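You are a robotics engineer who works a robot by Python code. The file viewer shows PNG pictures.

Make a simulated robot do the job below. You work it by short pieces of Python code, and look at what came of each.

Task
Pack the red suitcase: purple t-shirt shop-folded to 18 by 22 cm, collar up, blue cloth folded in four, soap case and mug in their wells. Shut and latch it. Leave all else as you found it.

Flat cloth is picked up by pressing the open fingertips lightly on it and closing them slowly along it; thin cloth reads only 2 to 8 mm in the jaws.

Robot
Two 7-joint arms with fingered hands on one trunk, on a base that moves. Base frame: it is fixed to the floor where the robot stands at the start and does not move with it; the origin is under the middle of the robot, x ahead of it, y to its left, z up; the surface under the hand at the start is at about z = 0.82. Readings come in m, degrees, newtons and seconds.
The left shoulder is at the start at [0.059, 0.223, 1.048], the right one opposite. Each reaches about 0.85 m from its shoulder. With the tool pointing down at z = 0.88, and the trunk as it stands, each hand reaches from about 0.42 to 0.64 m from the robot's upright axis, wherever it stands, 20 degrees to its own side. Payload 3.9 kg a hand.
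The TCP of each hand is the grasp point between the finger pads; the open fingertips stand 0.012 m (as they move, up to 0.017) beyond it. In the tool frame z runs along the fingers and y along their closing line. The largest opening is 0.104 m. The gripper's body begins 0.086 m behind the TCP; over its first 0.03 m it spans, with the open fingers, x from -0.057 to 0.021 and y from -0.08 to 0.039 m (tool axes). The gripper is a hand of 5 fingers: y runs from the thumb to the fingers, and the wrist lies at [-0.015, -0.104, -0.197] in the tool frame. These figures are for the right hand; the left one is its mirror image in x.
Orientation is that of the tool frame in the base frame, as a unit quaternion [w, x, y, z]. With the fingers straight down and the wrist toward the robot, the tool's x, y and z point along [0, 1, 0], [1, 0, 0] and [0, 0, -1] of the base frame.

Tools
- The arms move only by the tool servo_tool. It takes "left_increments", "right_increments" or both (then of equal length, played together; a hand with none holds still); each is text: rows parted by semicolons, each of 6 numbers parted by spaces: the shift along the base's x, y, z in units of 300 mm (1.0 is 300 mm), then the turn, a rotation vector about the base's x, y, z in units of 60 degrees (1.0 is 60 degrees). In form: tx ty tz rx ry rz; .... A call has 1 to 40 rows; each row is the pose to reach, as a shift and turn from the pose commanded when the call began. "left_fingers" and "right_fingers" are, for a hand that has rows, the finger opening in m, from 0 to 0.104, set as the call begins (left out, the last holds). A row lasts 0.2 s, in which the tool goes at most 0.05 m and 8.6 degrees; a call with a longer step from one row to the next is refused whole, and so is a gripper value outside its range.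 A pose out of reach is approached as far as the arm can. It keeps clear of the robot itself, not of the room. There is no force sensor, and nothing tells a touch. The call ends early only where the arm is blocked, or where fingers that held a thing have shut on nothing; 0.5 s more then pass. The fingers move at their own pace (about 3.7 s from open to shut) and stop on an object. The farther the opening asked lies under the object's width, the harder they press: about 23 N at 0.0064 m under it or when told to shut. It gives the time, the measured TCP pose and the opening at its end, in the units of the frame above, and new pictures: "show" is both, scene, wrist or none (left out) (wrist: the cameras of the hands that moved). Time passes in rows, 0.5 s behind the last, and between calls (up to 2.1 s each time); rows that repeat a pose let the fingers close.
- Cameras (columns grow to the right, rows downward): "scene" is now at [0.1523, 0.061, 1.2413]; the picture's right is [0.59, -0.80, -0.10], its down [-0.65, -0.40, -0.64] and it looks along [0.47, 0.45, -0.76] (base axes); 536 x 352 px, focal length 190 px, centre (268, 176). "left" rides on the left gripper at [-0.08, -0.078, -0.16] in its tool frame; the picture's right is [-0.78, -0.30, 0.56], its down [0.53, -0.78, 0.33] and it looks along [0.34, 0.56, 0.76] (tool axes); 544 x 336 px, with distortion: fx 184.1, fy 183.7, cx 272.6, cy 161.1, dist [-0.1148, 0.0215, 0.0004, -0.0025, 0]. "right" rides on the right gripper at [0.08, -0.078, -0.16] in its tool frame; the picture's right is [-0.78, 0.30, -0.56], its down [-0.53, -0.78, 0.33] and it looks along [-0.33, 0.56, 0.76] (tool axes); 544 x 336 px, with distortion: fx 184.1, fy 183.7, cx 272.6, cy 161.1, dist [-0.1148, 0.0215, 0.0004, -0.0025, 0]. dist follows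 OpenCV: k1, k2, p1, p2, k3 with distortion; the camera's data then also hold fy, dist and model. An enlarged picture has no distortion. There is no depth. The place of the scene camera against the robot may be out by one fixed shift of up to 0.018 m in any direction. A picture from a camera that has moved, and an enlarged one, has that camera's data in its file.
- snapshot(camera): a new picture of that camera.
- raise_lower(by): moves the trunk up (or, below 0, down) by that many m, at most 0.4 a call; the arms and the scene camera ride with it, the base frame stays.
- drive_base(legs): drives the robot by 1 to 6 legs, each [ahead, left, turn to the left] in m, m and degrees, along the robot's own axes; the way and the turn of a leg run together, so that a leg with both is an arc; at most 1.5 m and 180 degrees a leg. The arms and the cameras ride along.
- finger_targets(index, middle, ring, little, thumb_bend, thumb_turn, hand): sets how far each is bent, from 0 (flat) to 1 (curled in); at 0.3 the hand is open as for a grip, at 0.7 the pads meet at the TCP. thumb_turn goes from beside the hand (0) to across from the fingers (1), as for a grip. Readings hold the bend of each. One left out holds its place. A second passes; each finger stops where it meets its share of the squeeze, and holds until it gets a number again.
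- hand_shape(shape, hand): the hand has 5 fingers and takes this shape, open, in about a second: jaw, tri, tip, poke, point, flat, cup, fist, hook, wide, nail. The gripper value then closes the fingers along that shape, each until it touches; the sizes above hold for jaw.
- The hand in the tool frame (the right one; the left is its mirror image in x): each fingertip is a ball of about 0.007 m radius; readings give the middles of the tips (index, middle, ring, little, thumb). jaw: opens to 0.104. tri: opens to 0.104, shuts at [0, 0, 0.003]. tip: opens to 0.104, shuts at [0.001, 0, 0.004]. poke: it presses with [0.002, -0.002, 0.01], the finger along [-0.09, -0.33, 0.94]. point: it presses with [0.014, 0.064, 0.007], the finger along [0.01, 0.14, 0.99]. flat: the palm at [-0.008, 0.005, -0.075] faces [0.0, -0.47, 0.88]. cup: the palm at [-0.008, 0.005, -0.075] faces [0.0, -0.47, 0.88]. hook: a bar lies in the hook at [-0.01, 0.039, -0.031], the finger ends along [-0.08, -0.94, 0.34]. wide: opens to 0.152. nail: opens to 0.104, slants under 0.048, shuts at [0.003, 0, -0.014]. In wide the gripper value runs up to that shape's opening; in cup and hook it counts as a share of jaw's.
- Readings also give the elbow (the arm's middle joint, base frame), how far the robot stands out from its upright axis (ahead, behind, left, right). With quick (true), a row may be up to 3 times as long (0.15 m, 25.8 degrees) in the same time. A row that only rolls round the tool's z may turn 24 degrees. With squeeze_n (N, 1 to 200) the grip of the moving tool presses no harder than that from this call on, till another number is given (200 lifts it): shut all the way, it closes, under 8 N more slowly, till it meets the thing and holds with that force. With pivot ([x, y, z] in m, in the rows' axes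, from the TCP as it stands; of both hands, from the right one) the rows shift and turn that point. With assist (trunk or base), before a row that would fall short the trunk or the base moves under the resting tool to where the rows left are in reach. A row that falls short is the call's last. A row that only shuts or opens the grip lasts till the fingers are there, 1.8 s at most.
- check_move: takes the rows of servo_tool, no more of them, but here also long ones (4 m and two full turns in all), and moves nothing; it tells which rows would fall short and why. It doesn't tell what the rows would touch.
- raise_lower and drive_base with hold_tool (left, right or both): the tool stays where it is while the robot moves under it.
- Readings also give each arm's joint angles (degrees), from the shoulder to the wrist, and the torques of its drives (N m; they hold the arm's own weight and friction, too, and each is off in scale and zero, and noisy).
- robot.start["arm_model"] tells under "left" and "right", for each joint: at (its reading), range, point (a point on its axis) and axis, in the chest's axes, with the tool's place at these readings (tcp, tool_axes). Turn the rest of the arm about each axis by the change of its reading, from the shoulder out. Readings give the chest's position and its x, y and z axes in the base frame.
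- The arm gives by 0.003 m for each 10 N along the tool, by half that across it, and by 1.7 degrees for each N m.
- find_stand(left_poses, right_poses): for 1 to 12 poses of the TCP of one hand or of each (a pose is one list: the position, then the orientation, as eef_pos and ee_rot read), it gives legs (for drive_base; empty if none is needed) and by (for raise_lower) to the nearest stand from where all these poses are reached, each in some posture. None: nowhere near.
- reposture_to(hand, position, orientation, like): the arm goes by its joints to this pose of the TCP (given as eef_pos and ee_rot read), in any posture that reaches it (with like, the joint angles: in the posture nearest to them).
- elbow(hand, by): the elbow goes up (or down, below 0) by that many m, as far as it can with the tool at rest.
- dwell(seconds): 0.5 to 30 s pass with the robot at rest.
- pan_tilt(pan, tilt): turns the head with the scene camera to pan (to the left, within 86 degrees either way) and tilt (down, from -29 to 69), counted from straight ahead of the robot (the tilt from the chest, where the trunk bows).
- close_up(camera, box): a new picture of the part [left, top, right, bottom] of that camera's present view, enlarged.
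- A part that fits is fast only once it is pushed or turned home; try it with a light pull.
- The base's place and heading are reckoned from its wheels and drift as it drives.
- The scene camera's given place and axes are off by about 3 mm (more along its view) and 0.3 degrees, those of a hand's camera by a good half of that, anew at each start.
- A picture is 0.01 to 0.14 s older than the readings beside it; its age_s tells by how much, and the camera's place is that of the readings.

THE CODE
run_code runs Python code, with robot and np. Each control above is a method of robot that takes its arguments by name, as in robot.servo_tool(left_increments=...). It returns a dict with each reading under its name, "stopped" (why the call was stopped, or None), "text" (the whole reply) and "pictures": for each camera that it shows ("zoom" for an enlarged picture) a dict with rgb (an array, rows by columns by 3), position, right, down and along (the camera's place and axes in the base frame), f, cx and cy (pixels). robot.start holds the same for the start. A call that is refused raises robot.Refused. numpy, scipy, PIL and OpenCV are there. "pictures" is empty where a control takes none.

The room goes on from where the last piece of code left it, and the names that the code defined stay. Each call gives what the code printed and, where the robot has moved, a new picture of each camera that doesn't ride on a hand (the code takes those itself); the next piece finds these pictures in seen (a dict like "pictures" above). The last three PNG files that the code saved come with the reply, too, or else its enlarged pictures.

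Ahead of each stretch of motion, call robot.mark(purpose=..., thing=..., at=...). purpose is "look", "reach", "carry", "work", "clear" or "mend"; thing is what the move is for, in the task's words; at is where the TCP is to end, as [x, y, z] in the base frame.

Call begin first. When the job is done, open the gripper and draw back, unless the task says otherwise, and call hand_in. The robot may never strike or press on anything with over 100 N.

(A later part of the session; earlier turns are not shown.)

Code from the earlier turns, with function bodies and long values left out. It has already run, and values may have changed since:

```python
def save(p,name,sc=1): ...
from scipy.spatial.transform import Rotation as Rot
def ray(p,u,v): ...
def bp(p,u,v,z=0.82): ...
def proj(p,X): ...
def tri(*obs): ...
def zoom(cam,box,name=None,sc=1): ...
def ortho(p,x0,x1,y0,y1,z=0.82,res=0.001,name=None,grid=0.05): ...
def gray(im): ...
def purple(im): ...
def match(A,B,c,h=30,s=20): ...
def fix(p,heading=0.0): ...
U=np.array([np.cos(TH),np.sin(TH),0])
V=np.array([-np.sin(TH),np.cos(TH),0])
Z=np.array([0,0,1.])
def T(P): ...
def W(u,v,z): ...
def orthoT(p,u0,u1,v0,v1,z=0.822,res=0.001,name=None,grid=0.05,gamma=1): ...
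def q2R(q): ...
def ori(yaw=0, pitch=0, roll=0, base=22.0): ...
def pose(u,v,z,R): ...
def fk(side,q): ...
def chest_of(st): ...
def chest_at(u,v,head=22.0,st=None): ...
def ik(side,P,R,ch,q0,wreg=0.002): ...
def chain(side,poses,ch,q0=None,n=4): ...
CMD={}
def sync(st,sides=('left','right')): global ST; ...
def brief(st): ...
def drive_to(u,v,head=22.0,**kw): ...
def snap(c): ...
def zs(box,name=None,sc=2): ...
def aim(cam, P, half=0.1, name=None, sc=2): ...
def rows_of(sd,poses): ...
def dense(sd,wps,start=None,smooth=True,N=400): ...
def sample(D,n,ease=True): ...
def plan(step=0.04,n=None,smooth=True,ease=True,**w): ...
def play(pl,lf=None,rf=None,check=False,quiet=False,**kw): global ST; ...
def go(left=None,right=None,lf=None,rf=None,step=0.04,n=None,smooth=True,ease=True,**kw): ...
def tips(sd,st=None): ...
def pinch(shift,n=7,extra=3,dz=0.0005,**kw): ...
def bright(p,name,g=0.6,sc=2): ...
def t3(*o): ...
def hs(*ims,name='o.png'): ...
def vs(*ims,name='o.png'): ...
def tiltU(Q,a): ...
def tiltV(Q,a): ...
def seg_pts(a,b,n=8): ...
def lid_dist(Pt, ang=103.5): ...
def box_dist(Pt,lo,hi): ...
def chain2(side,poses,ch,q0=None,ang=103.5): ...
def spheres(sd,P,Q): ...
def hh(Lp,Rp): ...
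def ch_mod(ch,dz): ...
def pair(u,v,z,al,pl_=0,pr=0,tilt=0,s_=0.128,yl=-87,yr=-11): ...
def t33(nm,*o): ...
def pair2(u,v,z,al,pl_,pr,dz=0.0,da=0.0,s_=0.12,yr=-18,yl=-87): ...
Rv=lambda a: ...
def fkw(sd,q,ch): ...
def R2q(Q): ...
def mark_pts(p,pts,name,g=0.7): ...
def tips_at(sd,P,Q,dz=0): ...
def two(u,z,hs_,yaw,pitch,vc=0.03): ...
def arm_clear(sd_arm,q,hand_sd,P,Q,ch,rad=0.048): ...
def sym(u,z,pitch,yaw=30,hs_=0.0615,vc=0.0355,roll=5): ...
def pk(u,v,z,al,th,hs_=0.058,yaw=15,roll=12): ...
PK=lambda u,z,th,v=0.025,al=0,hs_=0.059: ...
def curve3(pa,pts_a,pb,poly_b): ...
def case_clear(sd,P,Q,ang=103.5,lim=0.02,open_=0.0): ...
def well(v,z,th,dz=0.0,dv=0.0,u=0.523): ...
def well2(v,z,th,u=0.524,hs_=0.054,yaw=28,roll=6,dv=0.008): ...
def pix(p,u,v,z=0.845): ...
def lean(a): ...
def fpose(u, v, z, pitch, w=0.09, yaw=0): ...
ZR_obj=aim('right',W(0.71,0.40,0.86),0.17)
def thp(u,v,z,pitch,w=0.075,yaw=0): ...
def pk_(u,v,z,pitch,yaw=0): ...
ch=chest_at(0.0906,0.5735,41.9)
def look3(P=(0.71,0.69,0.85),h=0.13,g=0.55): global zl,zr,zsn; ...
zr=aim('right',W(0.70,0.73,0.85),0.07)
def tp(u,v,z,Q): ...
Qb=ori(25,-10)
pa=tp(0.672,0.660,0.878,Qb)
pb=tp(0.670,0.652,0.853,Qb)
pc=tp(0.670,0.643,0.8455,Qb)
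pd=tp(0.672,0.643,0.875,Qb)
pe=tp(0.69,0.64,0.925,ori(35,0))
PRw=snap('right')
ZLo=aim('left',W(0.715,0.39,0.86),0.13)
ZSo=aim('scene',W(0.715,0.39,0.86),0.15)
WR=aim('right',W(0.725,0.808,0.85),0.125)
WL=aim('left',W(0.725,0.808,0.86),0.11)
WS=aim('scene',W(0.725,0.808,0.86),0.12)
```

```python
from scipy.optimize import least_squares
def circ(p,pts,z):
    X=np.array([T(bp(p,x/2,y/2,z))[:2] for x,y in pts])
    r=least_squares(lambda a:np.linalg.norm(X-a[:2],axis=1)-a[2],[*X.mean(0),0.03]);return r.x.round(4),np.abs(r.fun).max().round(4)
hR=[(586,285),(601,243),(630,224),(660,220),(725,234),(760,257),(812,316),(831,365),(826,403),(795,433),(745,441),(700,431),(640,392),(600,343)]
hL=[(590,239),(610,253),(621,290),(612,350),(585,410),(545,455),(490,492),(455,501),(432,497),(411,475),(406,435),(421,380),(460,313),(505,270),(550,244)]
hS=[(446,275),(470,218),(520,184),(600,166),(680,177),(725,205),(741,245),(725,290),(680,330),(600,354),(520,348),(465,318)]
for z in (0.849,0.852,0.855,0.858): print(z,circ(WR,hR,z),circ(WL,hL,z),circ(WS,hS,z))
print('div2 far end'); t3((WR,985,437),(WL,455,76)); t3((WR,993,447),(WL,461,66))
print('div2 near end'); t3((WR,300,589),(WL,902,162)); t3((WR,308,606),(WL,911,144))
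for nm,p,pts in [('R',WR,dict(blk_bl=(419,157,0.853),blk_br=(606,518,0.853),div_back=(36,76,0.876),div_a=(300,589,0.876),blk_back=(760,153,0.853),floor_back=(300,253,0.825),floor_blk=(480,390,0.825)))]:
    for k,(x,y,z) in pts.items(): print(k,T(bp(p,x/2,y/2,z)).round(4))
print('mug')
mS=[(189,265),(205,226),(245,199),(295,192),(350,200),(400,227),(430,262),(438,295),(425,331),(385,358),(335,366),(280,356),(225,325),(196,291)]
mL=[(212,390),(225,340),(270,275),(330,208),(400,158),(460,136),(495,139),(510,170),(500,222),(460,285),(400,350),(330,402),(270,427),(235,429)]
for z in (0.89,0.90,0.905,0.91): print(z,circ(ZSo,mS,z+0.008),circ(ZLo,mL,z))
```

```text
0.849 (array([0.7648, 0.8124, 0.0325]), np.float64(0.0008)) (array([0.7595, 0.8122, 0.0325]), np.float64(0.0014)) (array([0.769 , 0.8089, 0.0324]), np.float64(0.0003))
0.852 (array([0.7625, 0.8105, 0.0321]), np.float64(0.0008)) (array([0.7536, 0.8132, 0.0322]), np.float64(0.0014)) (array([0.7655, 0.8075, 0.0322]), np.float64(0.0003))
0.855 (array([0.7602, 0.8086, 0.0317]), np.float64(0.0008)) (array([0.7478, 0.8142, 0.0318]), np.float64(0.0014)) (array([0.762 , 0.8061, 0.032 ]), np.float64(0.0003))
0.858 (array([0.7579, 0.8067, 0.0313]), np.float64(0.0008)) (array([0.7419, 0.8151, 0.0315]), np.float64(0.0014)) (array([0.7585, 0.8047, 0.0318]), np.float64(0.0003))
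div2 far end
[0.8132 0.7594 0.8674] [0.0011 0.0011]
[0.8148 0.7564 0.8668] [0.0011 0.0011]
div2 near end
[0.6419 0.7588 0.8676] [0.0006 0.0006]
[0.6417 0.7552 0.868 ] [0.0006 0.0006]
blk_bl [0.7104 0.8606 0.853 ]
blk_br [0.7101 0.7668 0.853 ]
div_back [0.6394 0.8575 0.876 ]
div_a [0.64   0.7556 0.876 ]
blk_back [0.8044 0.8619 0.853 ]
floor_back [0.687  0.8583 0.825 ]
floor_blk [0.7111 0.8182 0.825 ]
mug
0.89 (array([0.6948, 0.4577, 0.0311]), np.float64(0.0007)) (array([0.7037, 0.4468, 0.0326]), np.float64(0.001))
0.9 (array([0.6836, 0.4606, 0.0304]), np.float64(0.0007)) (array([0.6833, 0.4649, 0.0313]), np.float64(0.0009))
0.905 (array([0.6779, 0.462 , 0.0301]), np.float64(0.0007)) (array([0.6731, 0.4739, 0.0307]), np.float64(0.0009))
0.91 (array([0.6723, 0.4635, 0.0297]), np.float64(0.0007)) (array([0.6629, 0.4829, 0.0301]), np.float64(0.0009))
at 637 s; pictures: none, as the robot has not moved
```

```python
import cv2
def mask_green(p):
    im=np.asarray(p['rgb']).astype(float);return (im[...,1]>im[...,0]*1.35)&(im[...,1]>im[...,2]*1.15)&(im[...,1]>25)
def hull_of(m):
    m=cv2.morphologyEx(m.astype('uint8'),cv2.MORPH_OPEN,np.ones((3,3),'uint8'))
    n,lab,stt,_=cv2.connectedComponentsWithStats(m);k=1+np.argmax(stt[1:,4]);ys,xs=np.nonzero(lab==k);return np.c_[xs,ys].astype(float)
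ANG=np.radians(np.arange(0,360,10));DD=np.c_[np.cos(ANG),np.sin(ANG)]
sp_=np.random.RandomState(0).randn(300,3);sp_/=np.linalg.norm(sp_,axis=1)[:,None]
def box_pts(u,v,yaw,a,b,h,r,z0):
    c=np.array([[x*(a/2-r),y*(b/2-r),z0+h/2+zz*(h/2-r)] for x in(-1,1) for y in(-1,1) for zz in(-1,1)])
    X=(c[:,None]+r*sp_[None]).reshape(-1,3);X=Rot.from_euler('z',yaw,degrees=True).apply(X)+[u,v,0]
    return X[:,:1]*U+X[:,1:2]*V+X[:,2:]*Z
def supp(px): return (px@DD.T).max(0)
hs_=supp(hull_of(mask_green(ZSo)))
def res(a): return supp(proj(ZSo,box_pts(*a[:6],0.006,0.826)))-hs_
r=least_squares(res,[0.727,0.325,0,0.058,0.092,0.04],diff_step=1e-3,x_scale=[.01,.01,1,.01,.01,.01]);print(r.x.round(4),np.abs(r.fun).max())
bright(ZR_obj,'zr.png',0.7)
for pitch,tl in [(0,-10),(0,-15),(-12,-15),(-12,-20)]:
    Q=tiltU(ori(0,pitch),tl)
    pl_=(W(0.682,0.814,0.875),Q)
    print(pitch,tl,case_clear('right',*pl_,open_=0.06))
    chain2('right',[(W(0.727,0.33,0.853),tiltU(ori(0,0),tl)),(W(0.70,0.6,0.97),Q),pl_],ch)
```

```text
[0.7241 0.3185 4.3478 0.0633 0.0969 0.0398] 1.589211634706544
0 -10 {'div': (0.02, 6), 'div2': (0.008, 1), 'lid': (0.012, 13)}
right [0.727 0.33  0.853] q [ 76.  77. -88.  96.  60. -44.  56.] err 0.000 0.0 elbow [0.39 0.11 1.12] lid 0.58 case 0.33 table 0.22
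right [0.7  0.6  0.97] q [ 93.  43. -86.  99.  55. -77.  82.] err 0.000 0.0 elbow [0.5  0.26 1.14] lid 0.37 case 0.26 table 0.32
right [0.682 0.814 0.875] q [ 85.   6. -91.  64.  46. -71.  91.] err 0.000 0.0 elbow [0.5  0.47 1.1 ] lid 0.14 case 0.17 table 0.25
0 -15 {'div': (0.019, 6), 'div2': (0.007, 1), 'lid': (0.027, 13)}
right [0.727 0.33  0.853] q [ 76.  79. -88.  95.  66. -38.  54.] err 0.000 0.0 elbow [0.38 0.1  1.12] lid 0.58 case 0.34 table 0.22
right [0.7  0.6  0.97] q [ 92.  46. -86. 101.  56. -72.  85.] err 0.000 0.0 elbow [0.5  0.25 1.14] lid 0.38 case 0.26 table 0.32
right [0.682 0.814 0.875] q [ 84.   9. -91.  68.  45. -68.  94.] err 0.000 0.0 elbow [0.51 0.46 1.09] lid 0.15 case 0.16 table 0.24
-12 -15 {'div2': (0.008, 3), 'lid': (0.033, 13)}
right [0.727 0.33  0.853] q [ 76.  79. -88.  95.  66. -38.  54.] err 0.000 0.0 elbow [0.38 0.1  1.12] lid 0.58 case 0.34 table 0.22
right [0.7  0.6  0.97] q [ 95.  44. -87.  90.  73. -71.  73.] err 0.000 0.0 elbow [0.5  0.26 1.15] lid 0.39 case 0.28 table 0.33
right [0.682 0.814 0.875] q [ 87.   7. -91.  58.  64. -64.  81.] err 0.000 0.0 elbow [0.51 0.46 1.11] lid 0.16 case 0.18 table 0.26
-12 -20 {'div2': (0.003, 3)}
right [0.727 0.33  0.853] q [ 75.  80. -88.  94.  73. -33.  50.] err 0.000 0.0 elbow [0.37 0.1  1.12] lid 0.58 case 0.36 table 0.21
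right [0.7  0.6  0.97] q [ 94.  47. -88.  92.  74. -66.  73.] err 0.000 0.0 elbow [0.5  0.25 1.15] lid 0.41 case 0.28 table 0.33
right [0.682 0.814 0.875] q [ 86.  11. -92.  63.  64. -59.  84.] err 0.000 0.0 elbow [0.51 0.45 1.11] lid 0.18 case 0.17 table 0.25
at 637 s; pictures: zr.png
```

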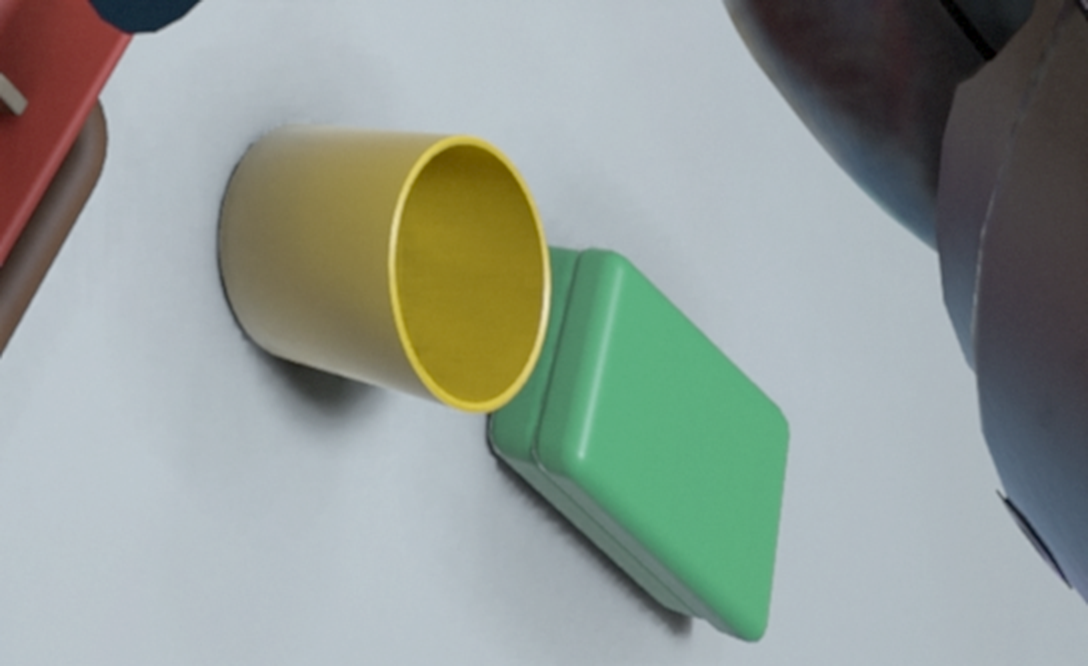

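```python
Qs=tiltU(ori(0,0),-12);Qs=Rot.from_euler('z',4.3,degrees=True)*Qs
ps=(W(0.724,0.3225,0.853),Qs)
robot.mark(purpose='reach',thing='soap case',at=[float(x) for x in ps[0]])
st=robot.hand_shape(shape='tri',hand='right');ST=st
wps=[(W(0.70,0.56,0.965),tiltU(ori(28,0),-3)),(W(0.715,0.42,0.96),tiltU(ori(12,0),-9)),(W(0.724,0.325,0.895),Qs)]
t=go(None,wps,check=True)
if 'every row' in t:
    go(None,wps,rf=0.086,n=13)
    print(ST['right_fingertips'])
    SR=aim('right',W(0.724,0.3225,0.845),0.11);bright(SR,'zr.png',0.7)
    SS=aim('scene',W(0.724,0.3225,0.86),0.12);bright(SS,'zs.png',0.7)
    MR=aim('right',W(0.685,0.463,0.87),0.10);bright(MR,'zm.png',0.7)
```

```text
every row is in reach
t 641.4 stopped None base [-0.1308, 0.5657, 41.9] T [0.0906 0.5735] chest [0.0794 0.569  1.148 ]
  left [0.2856 0.9234 0.9806] err [-0.3605 -2.2271  1.    ] ang 0.2 w 0.0362 elbow [-0.07  1.1   1.15] q [81.0, 92.7, -70.2, 135.8, 106.1, -59.7, -12.9]
  right [0.7243 0.3253 0.8959] err [0.2851 0.2624 0.9   ] ang 0.1 w 0.0845 elbow [0.37 0.1  1.13] q [75.3, 80.3, -79.9, 96.9, 71.3, -46.1, 43.2]
[[0.0092, 0.0501, 0.0036], [-0.0089, 0.0499, 0.0037], [-0.0263, -0.0074, -0.0551], [-0.0375, -0.008, -0.0625], [0.0003, -0.0506, 0.0018]]
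at 641 s; pictures: scene, zr.png, zs.png, zm.png
```

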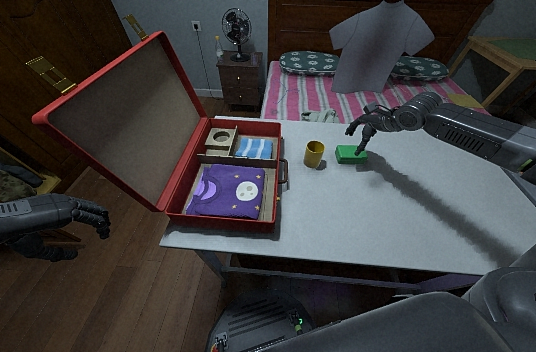

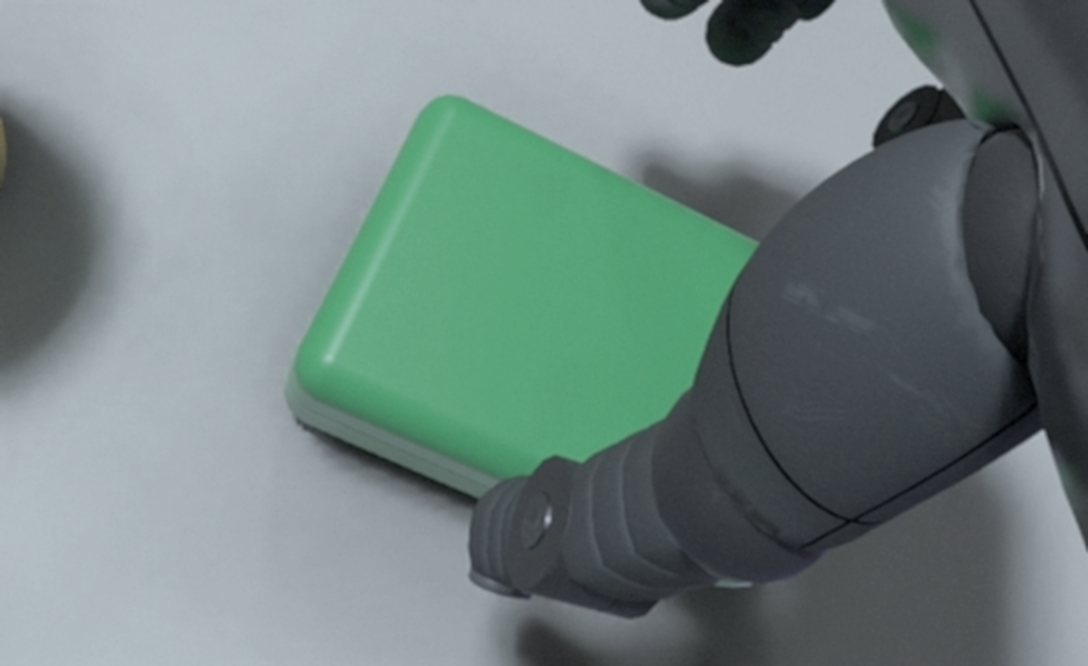

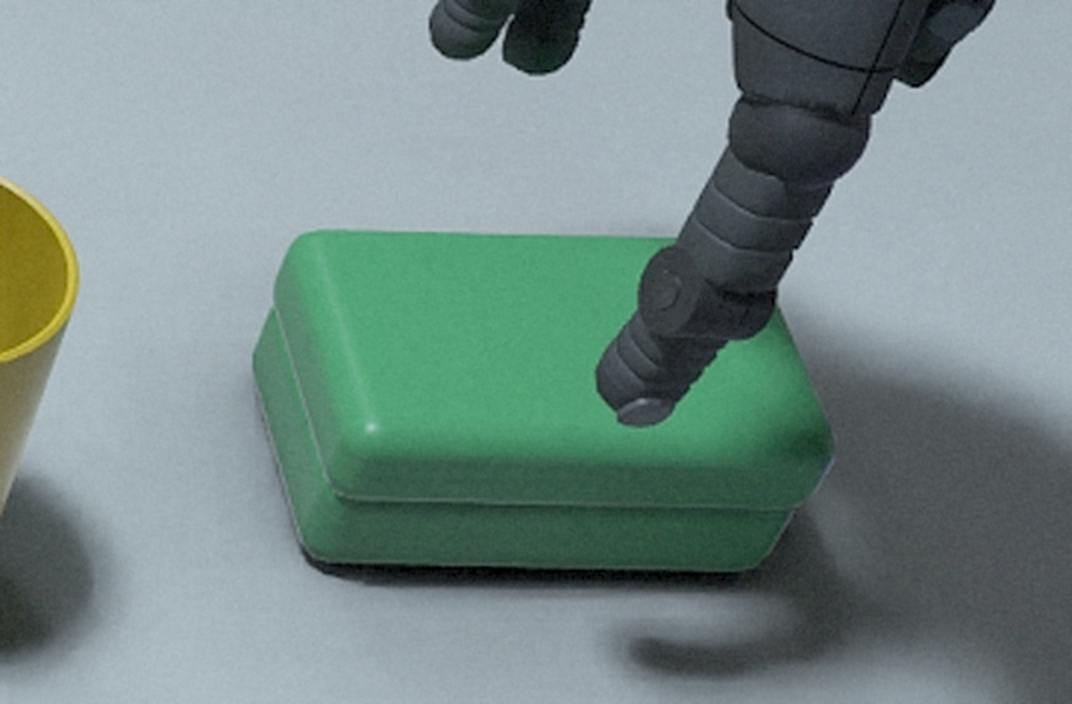

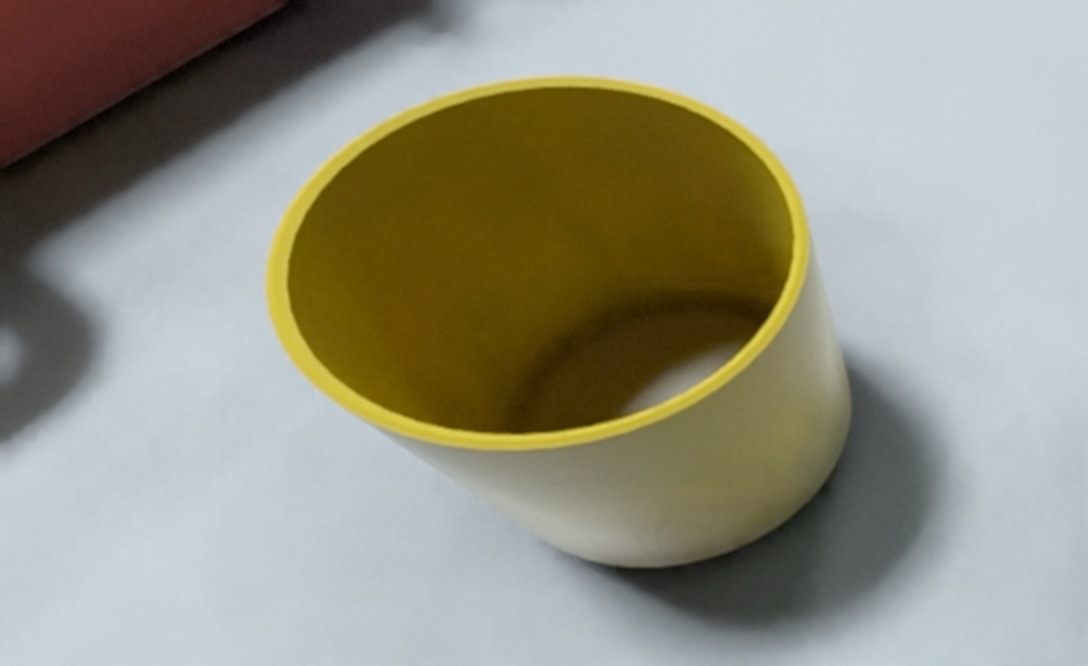

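```python
def edge_res(p,pts,X):
    px=proj(p,X).astype('float32');h=cv2.convexHull(px)
    return [cv2.pointPolygonTest(h,(x/2,y/2),True) for x,y in pts]
sp_=np.random.RandomState(0).randn(1500,3);sp_/=np.linalg.norm(sp_,axis=1)[:,None]
eSR=[(740,232),(650,187),(560,142),(470,99),(450,95),(428,102),(400,152),(350,247),(305,338),(285,392),(298,418),(380,452),(460,488)]
eZR=[(600,249),(625,258),(700,332),(775,404),(790,432),(778,540),(767,625),(752,641),(720,626),(600,545),(510,470),(488,430)]
def res(a):
    X=box_pts(*a[:6],0.007,0.8205);return np.r_[edge_res(SR,eSR,X),edge_res(ZR_obj,eZR,X)]
r=least_squares(res,[0.724,0.3225,4,0.063,0.097,0.04],diff_step=[1e-4,2e-4,0.02,2e-3,2e-3,2e-3],x_scale=[.01,.01,1,.01,.01,.01]);print(r.x.round(4),r.fun.round(1));SOAP=r.x
mR=[(266,280),(285,215),(350,145),(450,95),(560,75),(660,83),(740,118),(795,180),(810,240),(790,320),(720,387),(620,434),(510,450),(410,438),(330,398),(283,340)]
mZ=[(465,136),(500,150),(535,205),(552,280),(543,350),(510,400),(475,412),(435,398),(400,345),(388,260),(400,190),(430,147)]
for z in (0.89,0.895,0.90,0.905): print(z,circ(MR,mR,z),circ(ZR_obj,mZ,z))
print('bottom',circ(MR,[(550,545),(600,565),(660,568),(740,547),(810,500),(845,445),(851,400)],0.821),circ(ZR_obj,[(260,140),(232,175),(219,240),(228,300),(255,343)],0.821))
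```

```text
[0.7225 0.3156 4.198  0.0651 0.1004 0.042 ] [-0.2 -0.5 -0.8 -0.3  0.  -1.1  0.1 -0.5  0.   1.   0.2  0.9  0.   0.7
  0.7  1.2  0.9 -0.1  0.1  0.7 -1.3  0.6  0.3 -2.3  0.2]
0.89 (array([0.6901, 0.4652, 0.0331]), np.float64(0.0006)) (array([0.6921, 0.4493, 0.0325]), np.float64(0.0009))
0.895 (array([0.6889, 0.4624, 0.0322]), np.float64(0.0006)) (array([0.6897, 0.4539, 0.032 ]), np.float64(0.0009))
0.9 (array([0.6876, 0.4596, 0.0313]), np.float64(0.0005)) (array([0.6872, 0.4584, 0.0315]), np.float64(0.0009))
0.905 (array([0.6863, 0.4568, 0.0304]), np.float64(0.0005)) (array([0.6848, 0.463 , 0.031 ]), np.float64(0.0009))
bottom (array([0.6878, 0.4606, 0.0311]), np.float64(0.0002)) (array([0.6875, 0.4577, 0.03  ]), np.float64(0.0003))
at 641 s; pictures: none, as the robot has not moved
```

```python
Qs=Rot.from_euler('z',4.2,degrees=True)*tiltU(ori(0,0),-12)
ps=(W(0.7225,0.3165,0.8505)-Qs.apply([0,0,0.003]),Qs)
robot.mark(purpose='reach',thing='soap case',at=[float(x) for x in ps[0]])
go(None,[(ps[0]+Z*0.018,Qs),ps],rf=0.078,n=5,quiet=True)
play({'right':[ps]*4},rf=0.054)
print(tips('right'))
pl_=(ps[0]+Z*0.03,Qs)
robot.mark(purpose='carry',thing='soap case',at=[float(x) for x in W(0.679,0.811,0.88)])
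go(None,[pl_],n=3)
SR2=aim('right',W(0.7225,0.3165,0.875),0.10);bright(SR2,'zr.png',0.7)
SS2=aim('scene',W(0.7225,0.3165,0.885),0.12);bright(SS2,'zs.png',0.7)
```

```text
t 644.5 stopped None base [-0.1308, 0.5657, 41.9] T [0.0906 0.5735] chest [0.0795 0.5688 1.148 ]
  left [0.2856 0.9234 0.9806] err [-0.3605 -2.2271  1.    ] ang 0.2 w 0.0362 elbow [-0.07  1.1   1.15] q [81.0, 92.7, -70.2, 135.7, 106.1, -59.7, -12.9]
  right [0.7224 0.3161 0.8541] err [-0.1308  0.2175  0.6656] ang 0.2 w 0.0592 elbow [0.37 0.1  1.12] q [70.6, 79.9, -81.7, 94.8, 69.2, -39.5, 43.9]
[[0.7595 0.329  0.8513]
 [0.76   0.3117 0.8472]
 [0.7186 0.2773 0.9116]
 [0.7203 0.2661 0.9152]
 [0.6838 0.3136 0.8513]]
t 645.6 stopped None base [-0.1308, 0.5657, 41.9] T [0.0906 0.5735] chest [0.0796 0.5688 1.148 ]
  left [0.2857 0.9233 0.9806] err [-0.2678 -2.2646  1.    ] ang 0.2 w 0.0362 elbow [-0.07  1.1   1.15] q [81.0, 92.7, -70.2, 135.7, 106.1, -59.7, -12.9]
  right [0.7221 0.3157 0.8845] err [-0.4108 -0.2086  1.0656] ang 0.2 w 0.0582 elbow [0.37 0.1  1.12] q [72.9, 81.2, -79.3, 96.4, 71.5, -43.9, 42.2]
at 646 s; pictures: scene, zr.png, zs.png
```

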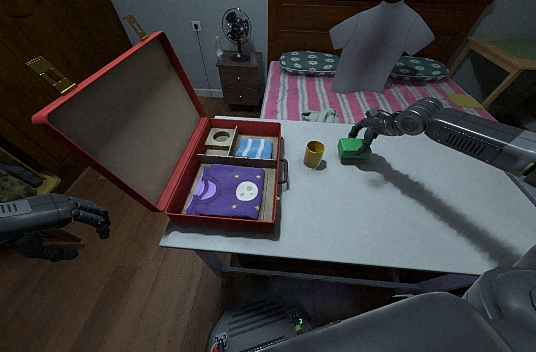

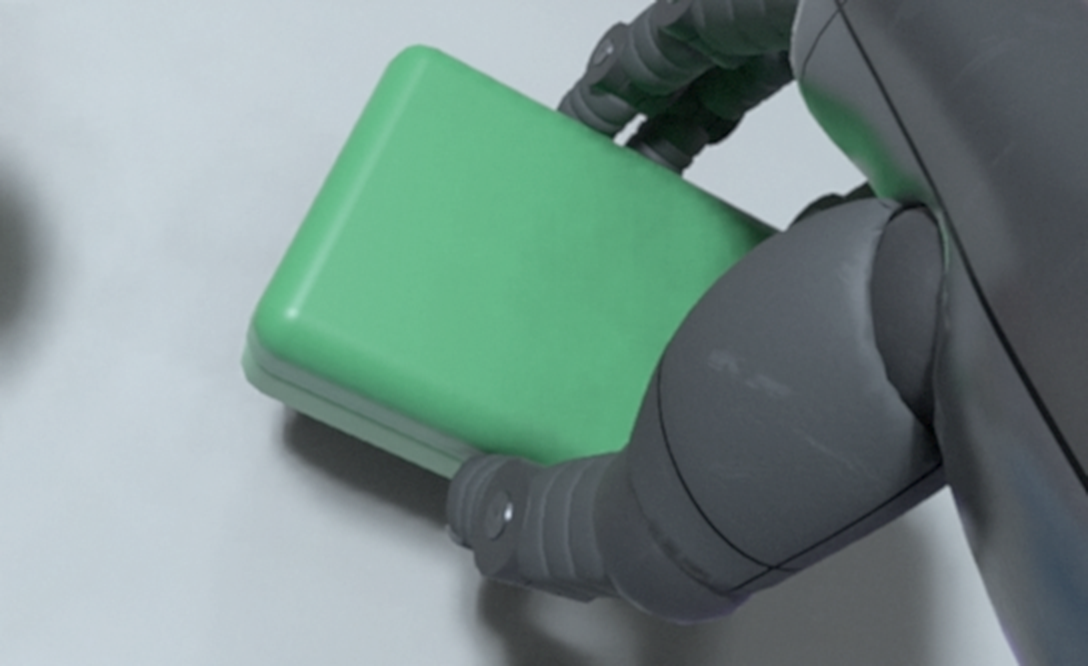

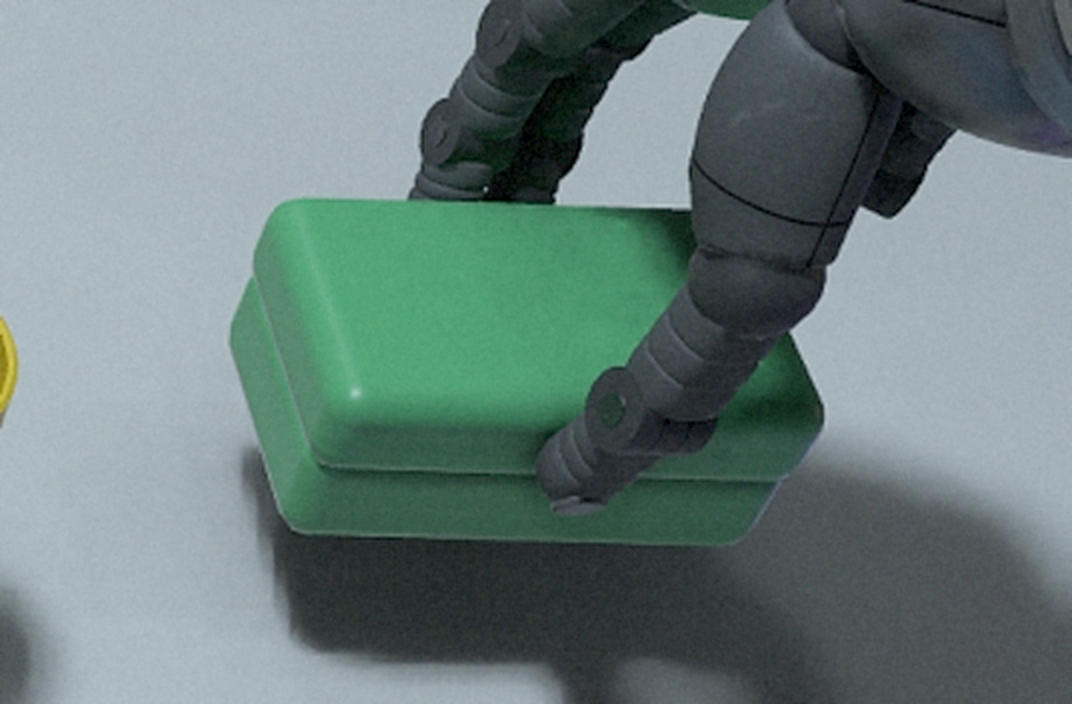

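```python
Cg=W(0.7222,0.318,0.8405);Rg=Rot.from_euler('z',4.2,degrees=True)
off=Qs.inv().apply(Cg-ps[0]);Rrel=Rg.inv()*Qs
def soap_pose(u,v,z,tilt=0,yaw=0):
    Q=tiltV(Rot.from_euler('z',yaw,degrees=True)*Rrel,tilt);return (W(u,v,z)-Q.apply(off),Q)
wps=[soap_pose(0.718,0.36,0.935,0,4),soap_pose(0.705,0.47,0.955,2,3),soap_pose(0.69,0.68,0.955,6,1),soap_pose(0.681,0.795,0.935,10,0),soap_pose(0.680,0.811,0.903,12,0)]
print(case_clear('right',*wps[-1],open_=0.06),T(wps[-1][0]))
t=go(None,wps,check=True)
if 'every row' in t:
    go(None,wps,n=19)
    SR3=aim('right',W(0.68,0.811,0.88),0.11);bright(SR3,'zr.png',0.7)
    SL3=aim('left',W(0.68,0.811,0.89),0.12);bright(SL3,'zl.png',0.7)
    SS3=aim('scene',W(0.68,0.811,0.89),0.12);bright(SS3,'zs.png',0.7)
```

```text
{'lid': (0.035, 13)} [0.6829 0.8089 0.9156]
every row is in reach
t 650.6 stopped None base [-0.1308, 0.5657, 41.9] T [0.0906 0.5735] chest [0.0801 0.5717 1.1478]
  left [0.2862 0.9251 0.9799] err [ 0.221  -0.5207  0.3   ] ang 0.0 w 0.0362 elbow [-0.07  1.1   1.15] q [81.1, 92.6, -70.1, 135.9, 106.0, -59.8, -12.7]
  right [0.6833 0.8077 0.9162] err [ 0.4656 -1.126   0.5876] ang 0.4 w 0.0582 elbow [0.51 0.47 1.11] q [87.4, 7.0, -82.7, 59.4, 59.9, -75.0, 79.5]
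at 651 s; pictures: scene, zr.png, zl.png, zs.png
```

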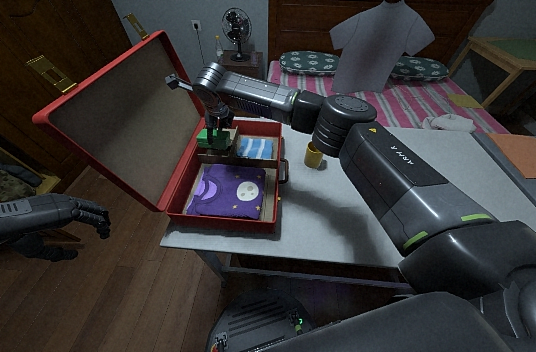

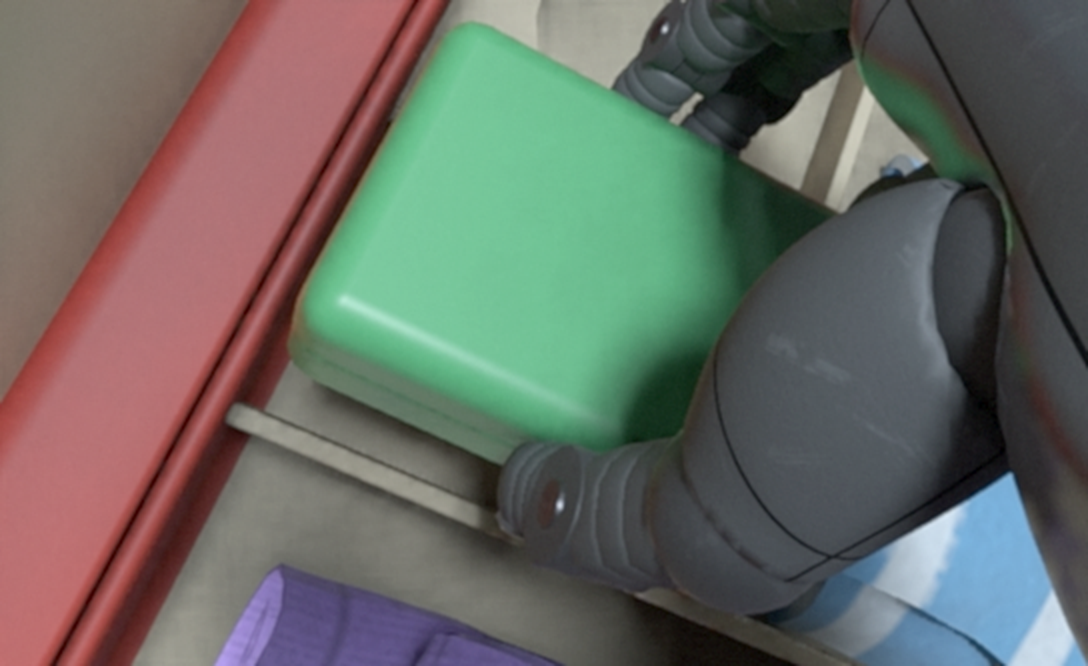

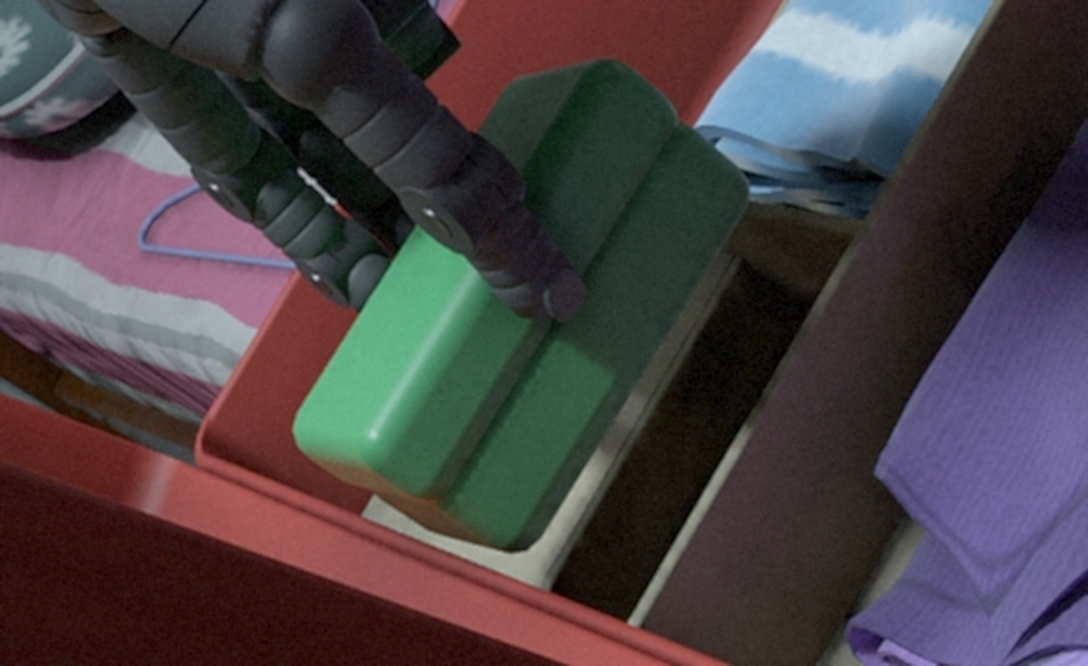

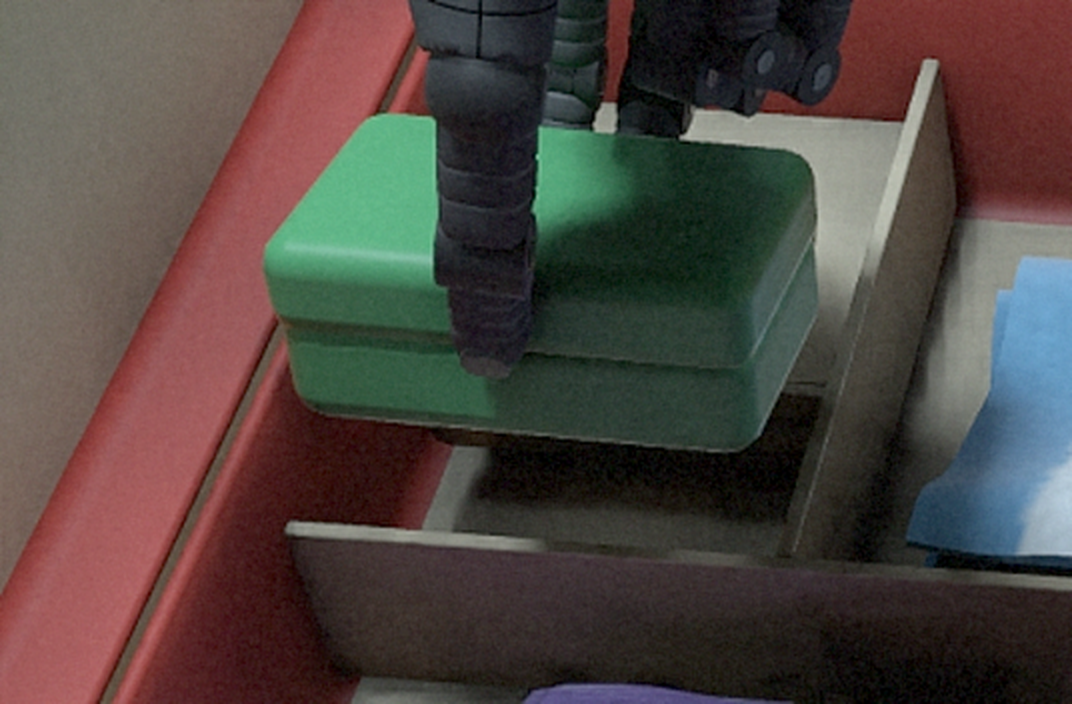

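```python
def box6(c,rv,a,b,h,r=0.007):
    cs=np.array([[x*(a/2-r-(0.001 if zz<0 else 0)),y*(b/2-r-(0.001 if zz<0 else 0)),zz*(h/2-r)] for x in(-1,1) for y in(-1,1) for zz in(-1,1)])
    X=(cs[:,None]+r*sp_[None]).reshape(-1,3);X=Rot.from_rotvec(np.radians(rv)).apply(X)+c
    return X[:,:1]*U+X[:,1:2]*V+X[:,2:]*Z
eR=[(825,205),(720,149),(600,84),(490,27),(465,22),(443,37),(395,120),(340,220),(302,290),(289,345),(303,370),(400,417),(490,461)]
eL=[(410,232),(350,328),(298,412),(293,435),(303,456),(400,508),(480,543),(510,551),(530,542),(600,437),(680,312),(747,207),(747,183),(735,165),(635,72),(610,58),(560,67),(515,81),(500,97),(482,128)]
eS=[(385,113),(368,119),(315,183),(267,245),(263,268),(294,385),(320,413),(500,431),(720,452),(750,445),(785,382),(818,315),(816,180),(795,152),(700,142)]
def res(a):
    X=box6(a[:3],a[3:6],*a[6:9]);return np.r_[edge_res(SR3,eR,X),edge_res(SL3,eL,X),edge_res(SS3,eS,X+W(*a[9:12])-W(0,0,0)),(a[9:12]-[0.002,-0.003,0.004])*100]
x0=np.array([0.68,0.811,0.903,0.1,12,0.1,0.062,0.096,0.04,0.002,-0.003,0.004])
def numjac(f,h):
    return lambda x:np.array([(f(x+np.eye(len(x))[i]*h[i])-f(x-np.eye(len(x))[i]*h[i]))/(2*h[i]) for i in range(len(x))]).T
hh_=[2e-4]*3+[0.2]*3+[2e-4]*6
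r=least_squares(res,x0,jac=numjac(res,hh_),x_scale=hh_);print(r.x.round(4),np.abs(r.fun).max().round(1),np.std(r.fun))
print('div back end'); t3((SR3,236,403),(WR,36,76)); t3((SR3,227,425),(WR,12,80)); t3((SS3,287,525),(SR3,232,412))
for z in (0.868,0.872): print(z,[T(bp(SR3,x/2,y/2,z)).round(4) for x,y in [(236,403),(490,510),(700,600),(227,425),(490,532),(830,205),(868,90)]])
print('scene', [T(bp(SS3,x/2,y/2,0.876)).round(4) for x,y in [(287,525),(781,553),(922,62)]])
```

```text
[ 0.6841  0.8091  0.901   1.3176 12.4972 -0.2544  0.0665  0.099   0.0419
  0.0029 -0.0036  0.0035] 3.2 0.7632237099650914
div back end
[0.6404 0.8607 0.8725] [0.0001 0.0001]
[0.6364 0.8602 0.8721] [0.0002 0.0002]
[0.6397 0.8587 0.8731] [0.0021 0.0021]
0.868 [array([0.6404, 0.8609, 0.868 ]), array([0.6407, 0.8047, 0.868 ]), array([0.6408, 0.7543, 0.868 ]), array([0.636 , 0.8604, 0.868 ]), array([0.6369, 0.8029, 0.868 ]), array([0.7364, 0.7551, 0.868 ]), array([0.7702, 0.7553, 0.868 ])]
0.872 [array([0.6404, 0.8607, 0.872 ]), array([0.6408, 0.8055, 0.872 ]), array([0.6409, 0.756 , 0.872 ]), array([0.6361, 0.8603, 0.872 ]), array([0.637 , 0.8037, 0.872 ]), array([0.7348, 0.7567, 0.872 ]), array([0.768, 0.757, 0.872])]
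scene [array([0.6379, 0.8551, 0.876 ]), array([0.641 , 0.7518, 0.876 ]), array([0.8066, 0.7546, 0.876 ])]
at 651 s; pictures: none, as the robot has not moved
```

```python
tp_=tips('right');print(tp_)
P,Q=CMD['right']
dz=tp_[4][2]-0.8825
pa=(P-U*0.0058+V*0.0008-Z*0.006,Q);pb=(P-U*0.006+V*0.0008-Z*dz,Q)
robot.mark(purpose='carry',thing='soap case',at=[float(x) for x in pb[0]])
go(None,[pa,(pa[0]*0.6+pb[0]*0.4,Q),pb],n=8)
print(tips('right'))
SR3=aim('right',W(0.68,0.811,0.86),0.11);bright(SR3,'zr.png',0.7)
SL3=aim('left',W(0.68,0.811,0.87),0.12);bright(SL3,'zl.png',0.7)
SS3=aim('scene',W(0.68,0.811,0.87),0.12);bright(SS3,'zs.png',0.7)
```

```text
[[0.7197 0.8161 0.9063]
 [0.7195 0.8005 0.9027]
 [0.6907 0.7694 0.9748]
 [0.6899 0.7566 0.9769]
 [0.6449 0.808  0.9215]]
t 652.6 stopped None base [-0.1308, 0.5657, 41.9] T [0.0906 0.5735] chest [0.0802 0.5718 1.1478]
  left [0.2863 0.9251 0.9799] err [ 0.3512 -0.4655  0.3   ] ang 0.0 w 0.0362 elbow [-0.07  1.1   1.15] q [81.1, 92.6, -70.1, 135.9, 106.0, -59.8, -12.7]
  right [0.6767 0.8085 0.877 ] err [-0.1427 -1.1975  0.3423] ang 0.4 w 0.0582 elbow [0.5  0.47 1.09] q [83.7, 7.0, -83.8, 60.0, 57.0, -72.4, 81.3]
[[0.7131 0.8169 0.8671]
 [0.7129 0.8013 0.8635]
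 [0.6841 0.7702 0.9356]
 [0.6834 0.7573 0.9377]
 [0.6383 0.8087 0.8822]]
at 653 s; pictures: scene, zr.png, zl.png, zs.png
```

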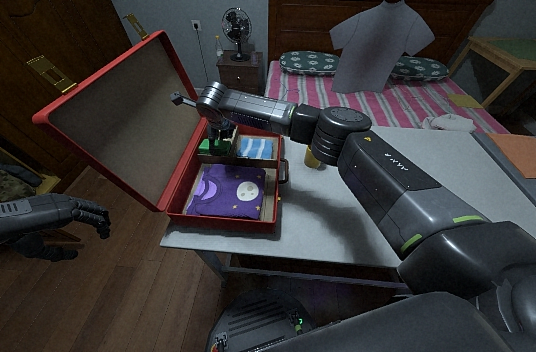

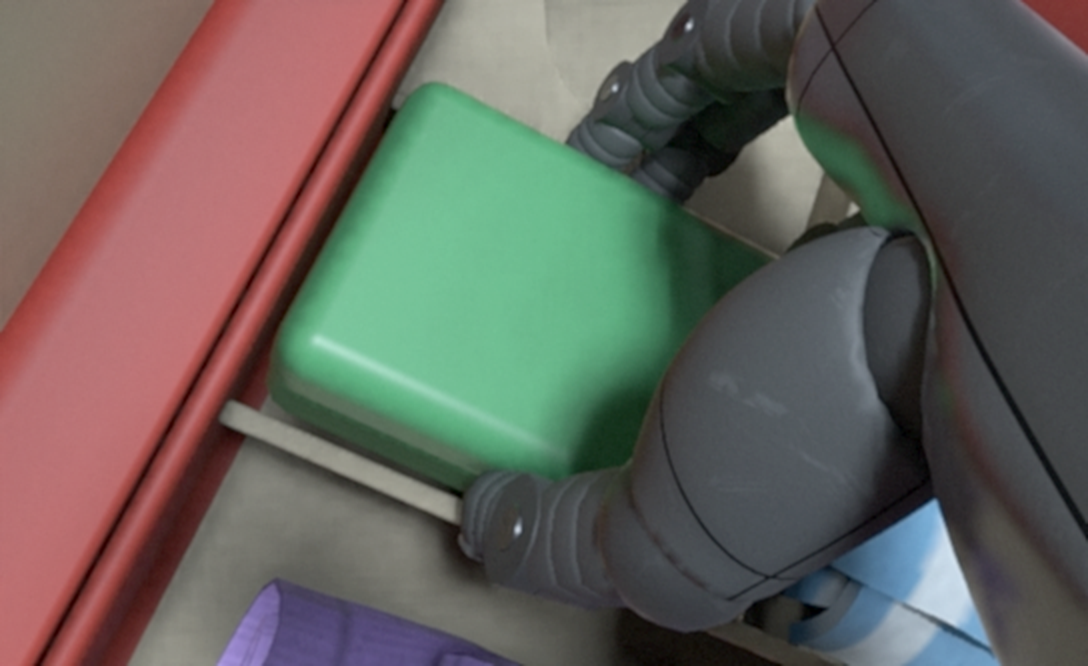

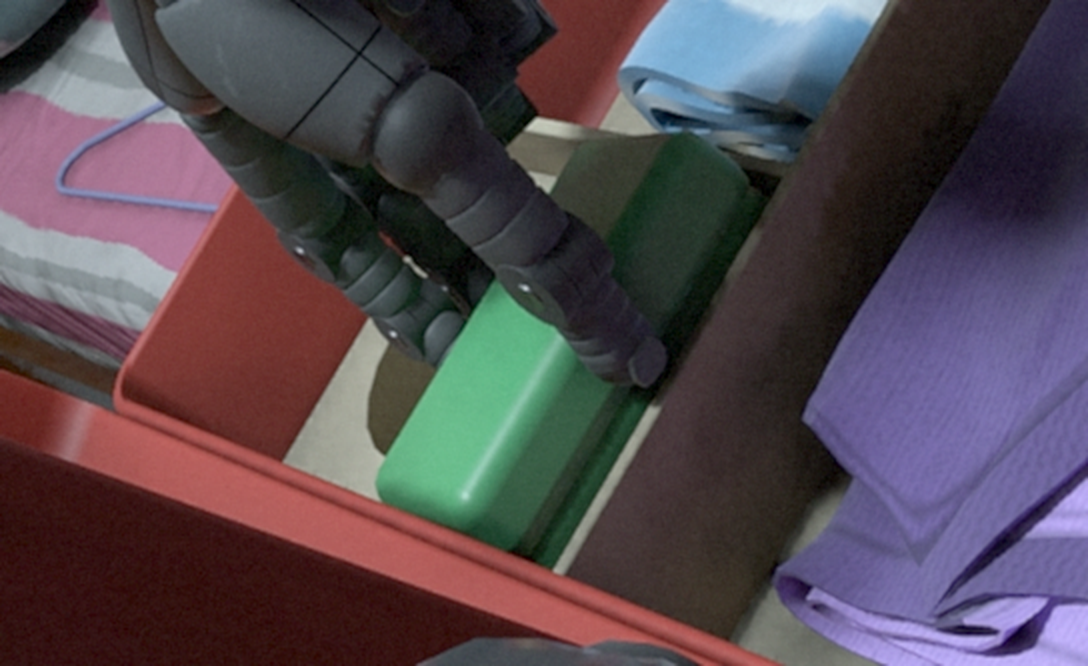

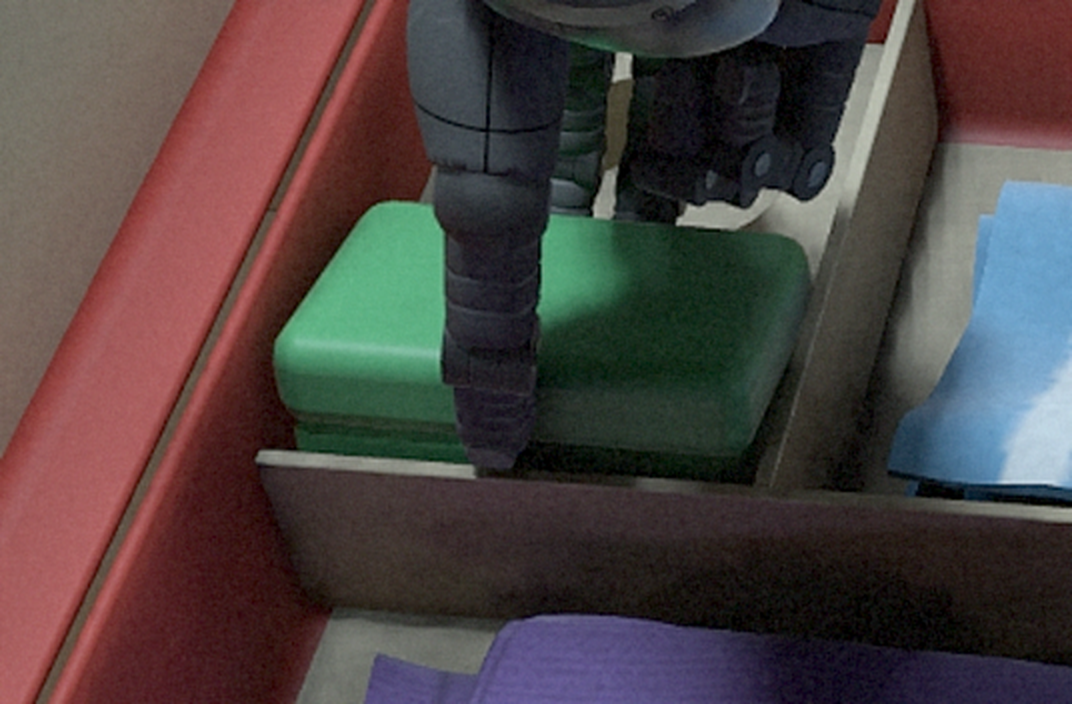

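```python
P,Q=CMD['right']
p2=(W(0.70,0.765,0.955),tiltU(ori(8,-6),-10))
robot.mark(purpose='clear',thing='soap case',at=[float(x) for x in p2[0]])
rows=[(P-Z*0.001,Q)]*3
c=CMD['right'];CMD['right']=rows[-1];pl=plan(n=7,right=[(P+Z*0.035-V*0.006,Q),p2])['right'];CMD['right']=c
play({'right':rows+pl},rf=0.084)
WR2=aim('right',W(0.72,0.81,0.85),0.13);bright(WR2,'zr.png',0.7)
SS3=aim('scene',W(0.70,0.80,0.86),0.14);bright(SS3,'zs.png',0.7)
```

```text
t 655.1 stopped None base [-0.1308, 0.5657, 41.9] T [0.0906 0.5735] chest [0.0802 0.5715 1.1472]
  left [0.2861 0.9252 0.9798] err [ 0.1658 -0.3905  0.2   ] ang 0.0 w 0.0362 elbow [-0.07  1.1   1.15] q [81.1, 92.7, -70.1, 135.8, 106.1, -59.8, -12.8]
  right [0.7    0.7641 0.956 ] err [ 0.0129 -0.8899  1.    ] ang 0.1 w 0.0842 elbow [0.52 0.41 1.13] q [90.6, 16.5, -82.8, 71.1, 58.7, -74.0, 71.8]
at 655 s; pictures: scene, zr.png, zs.png
```

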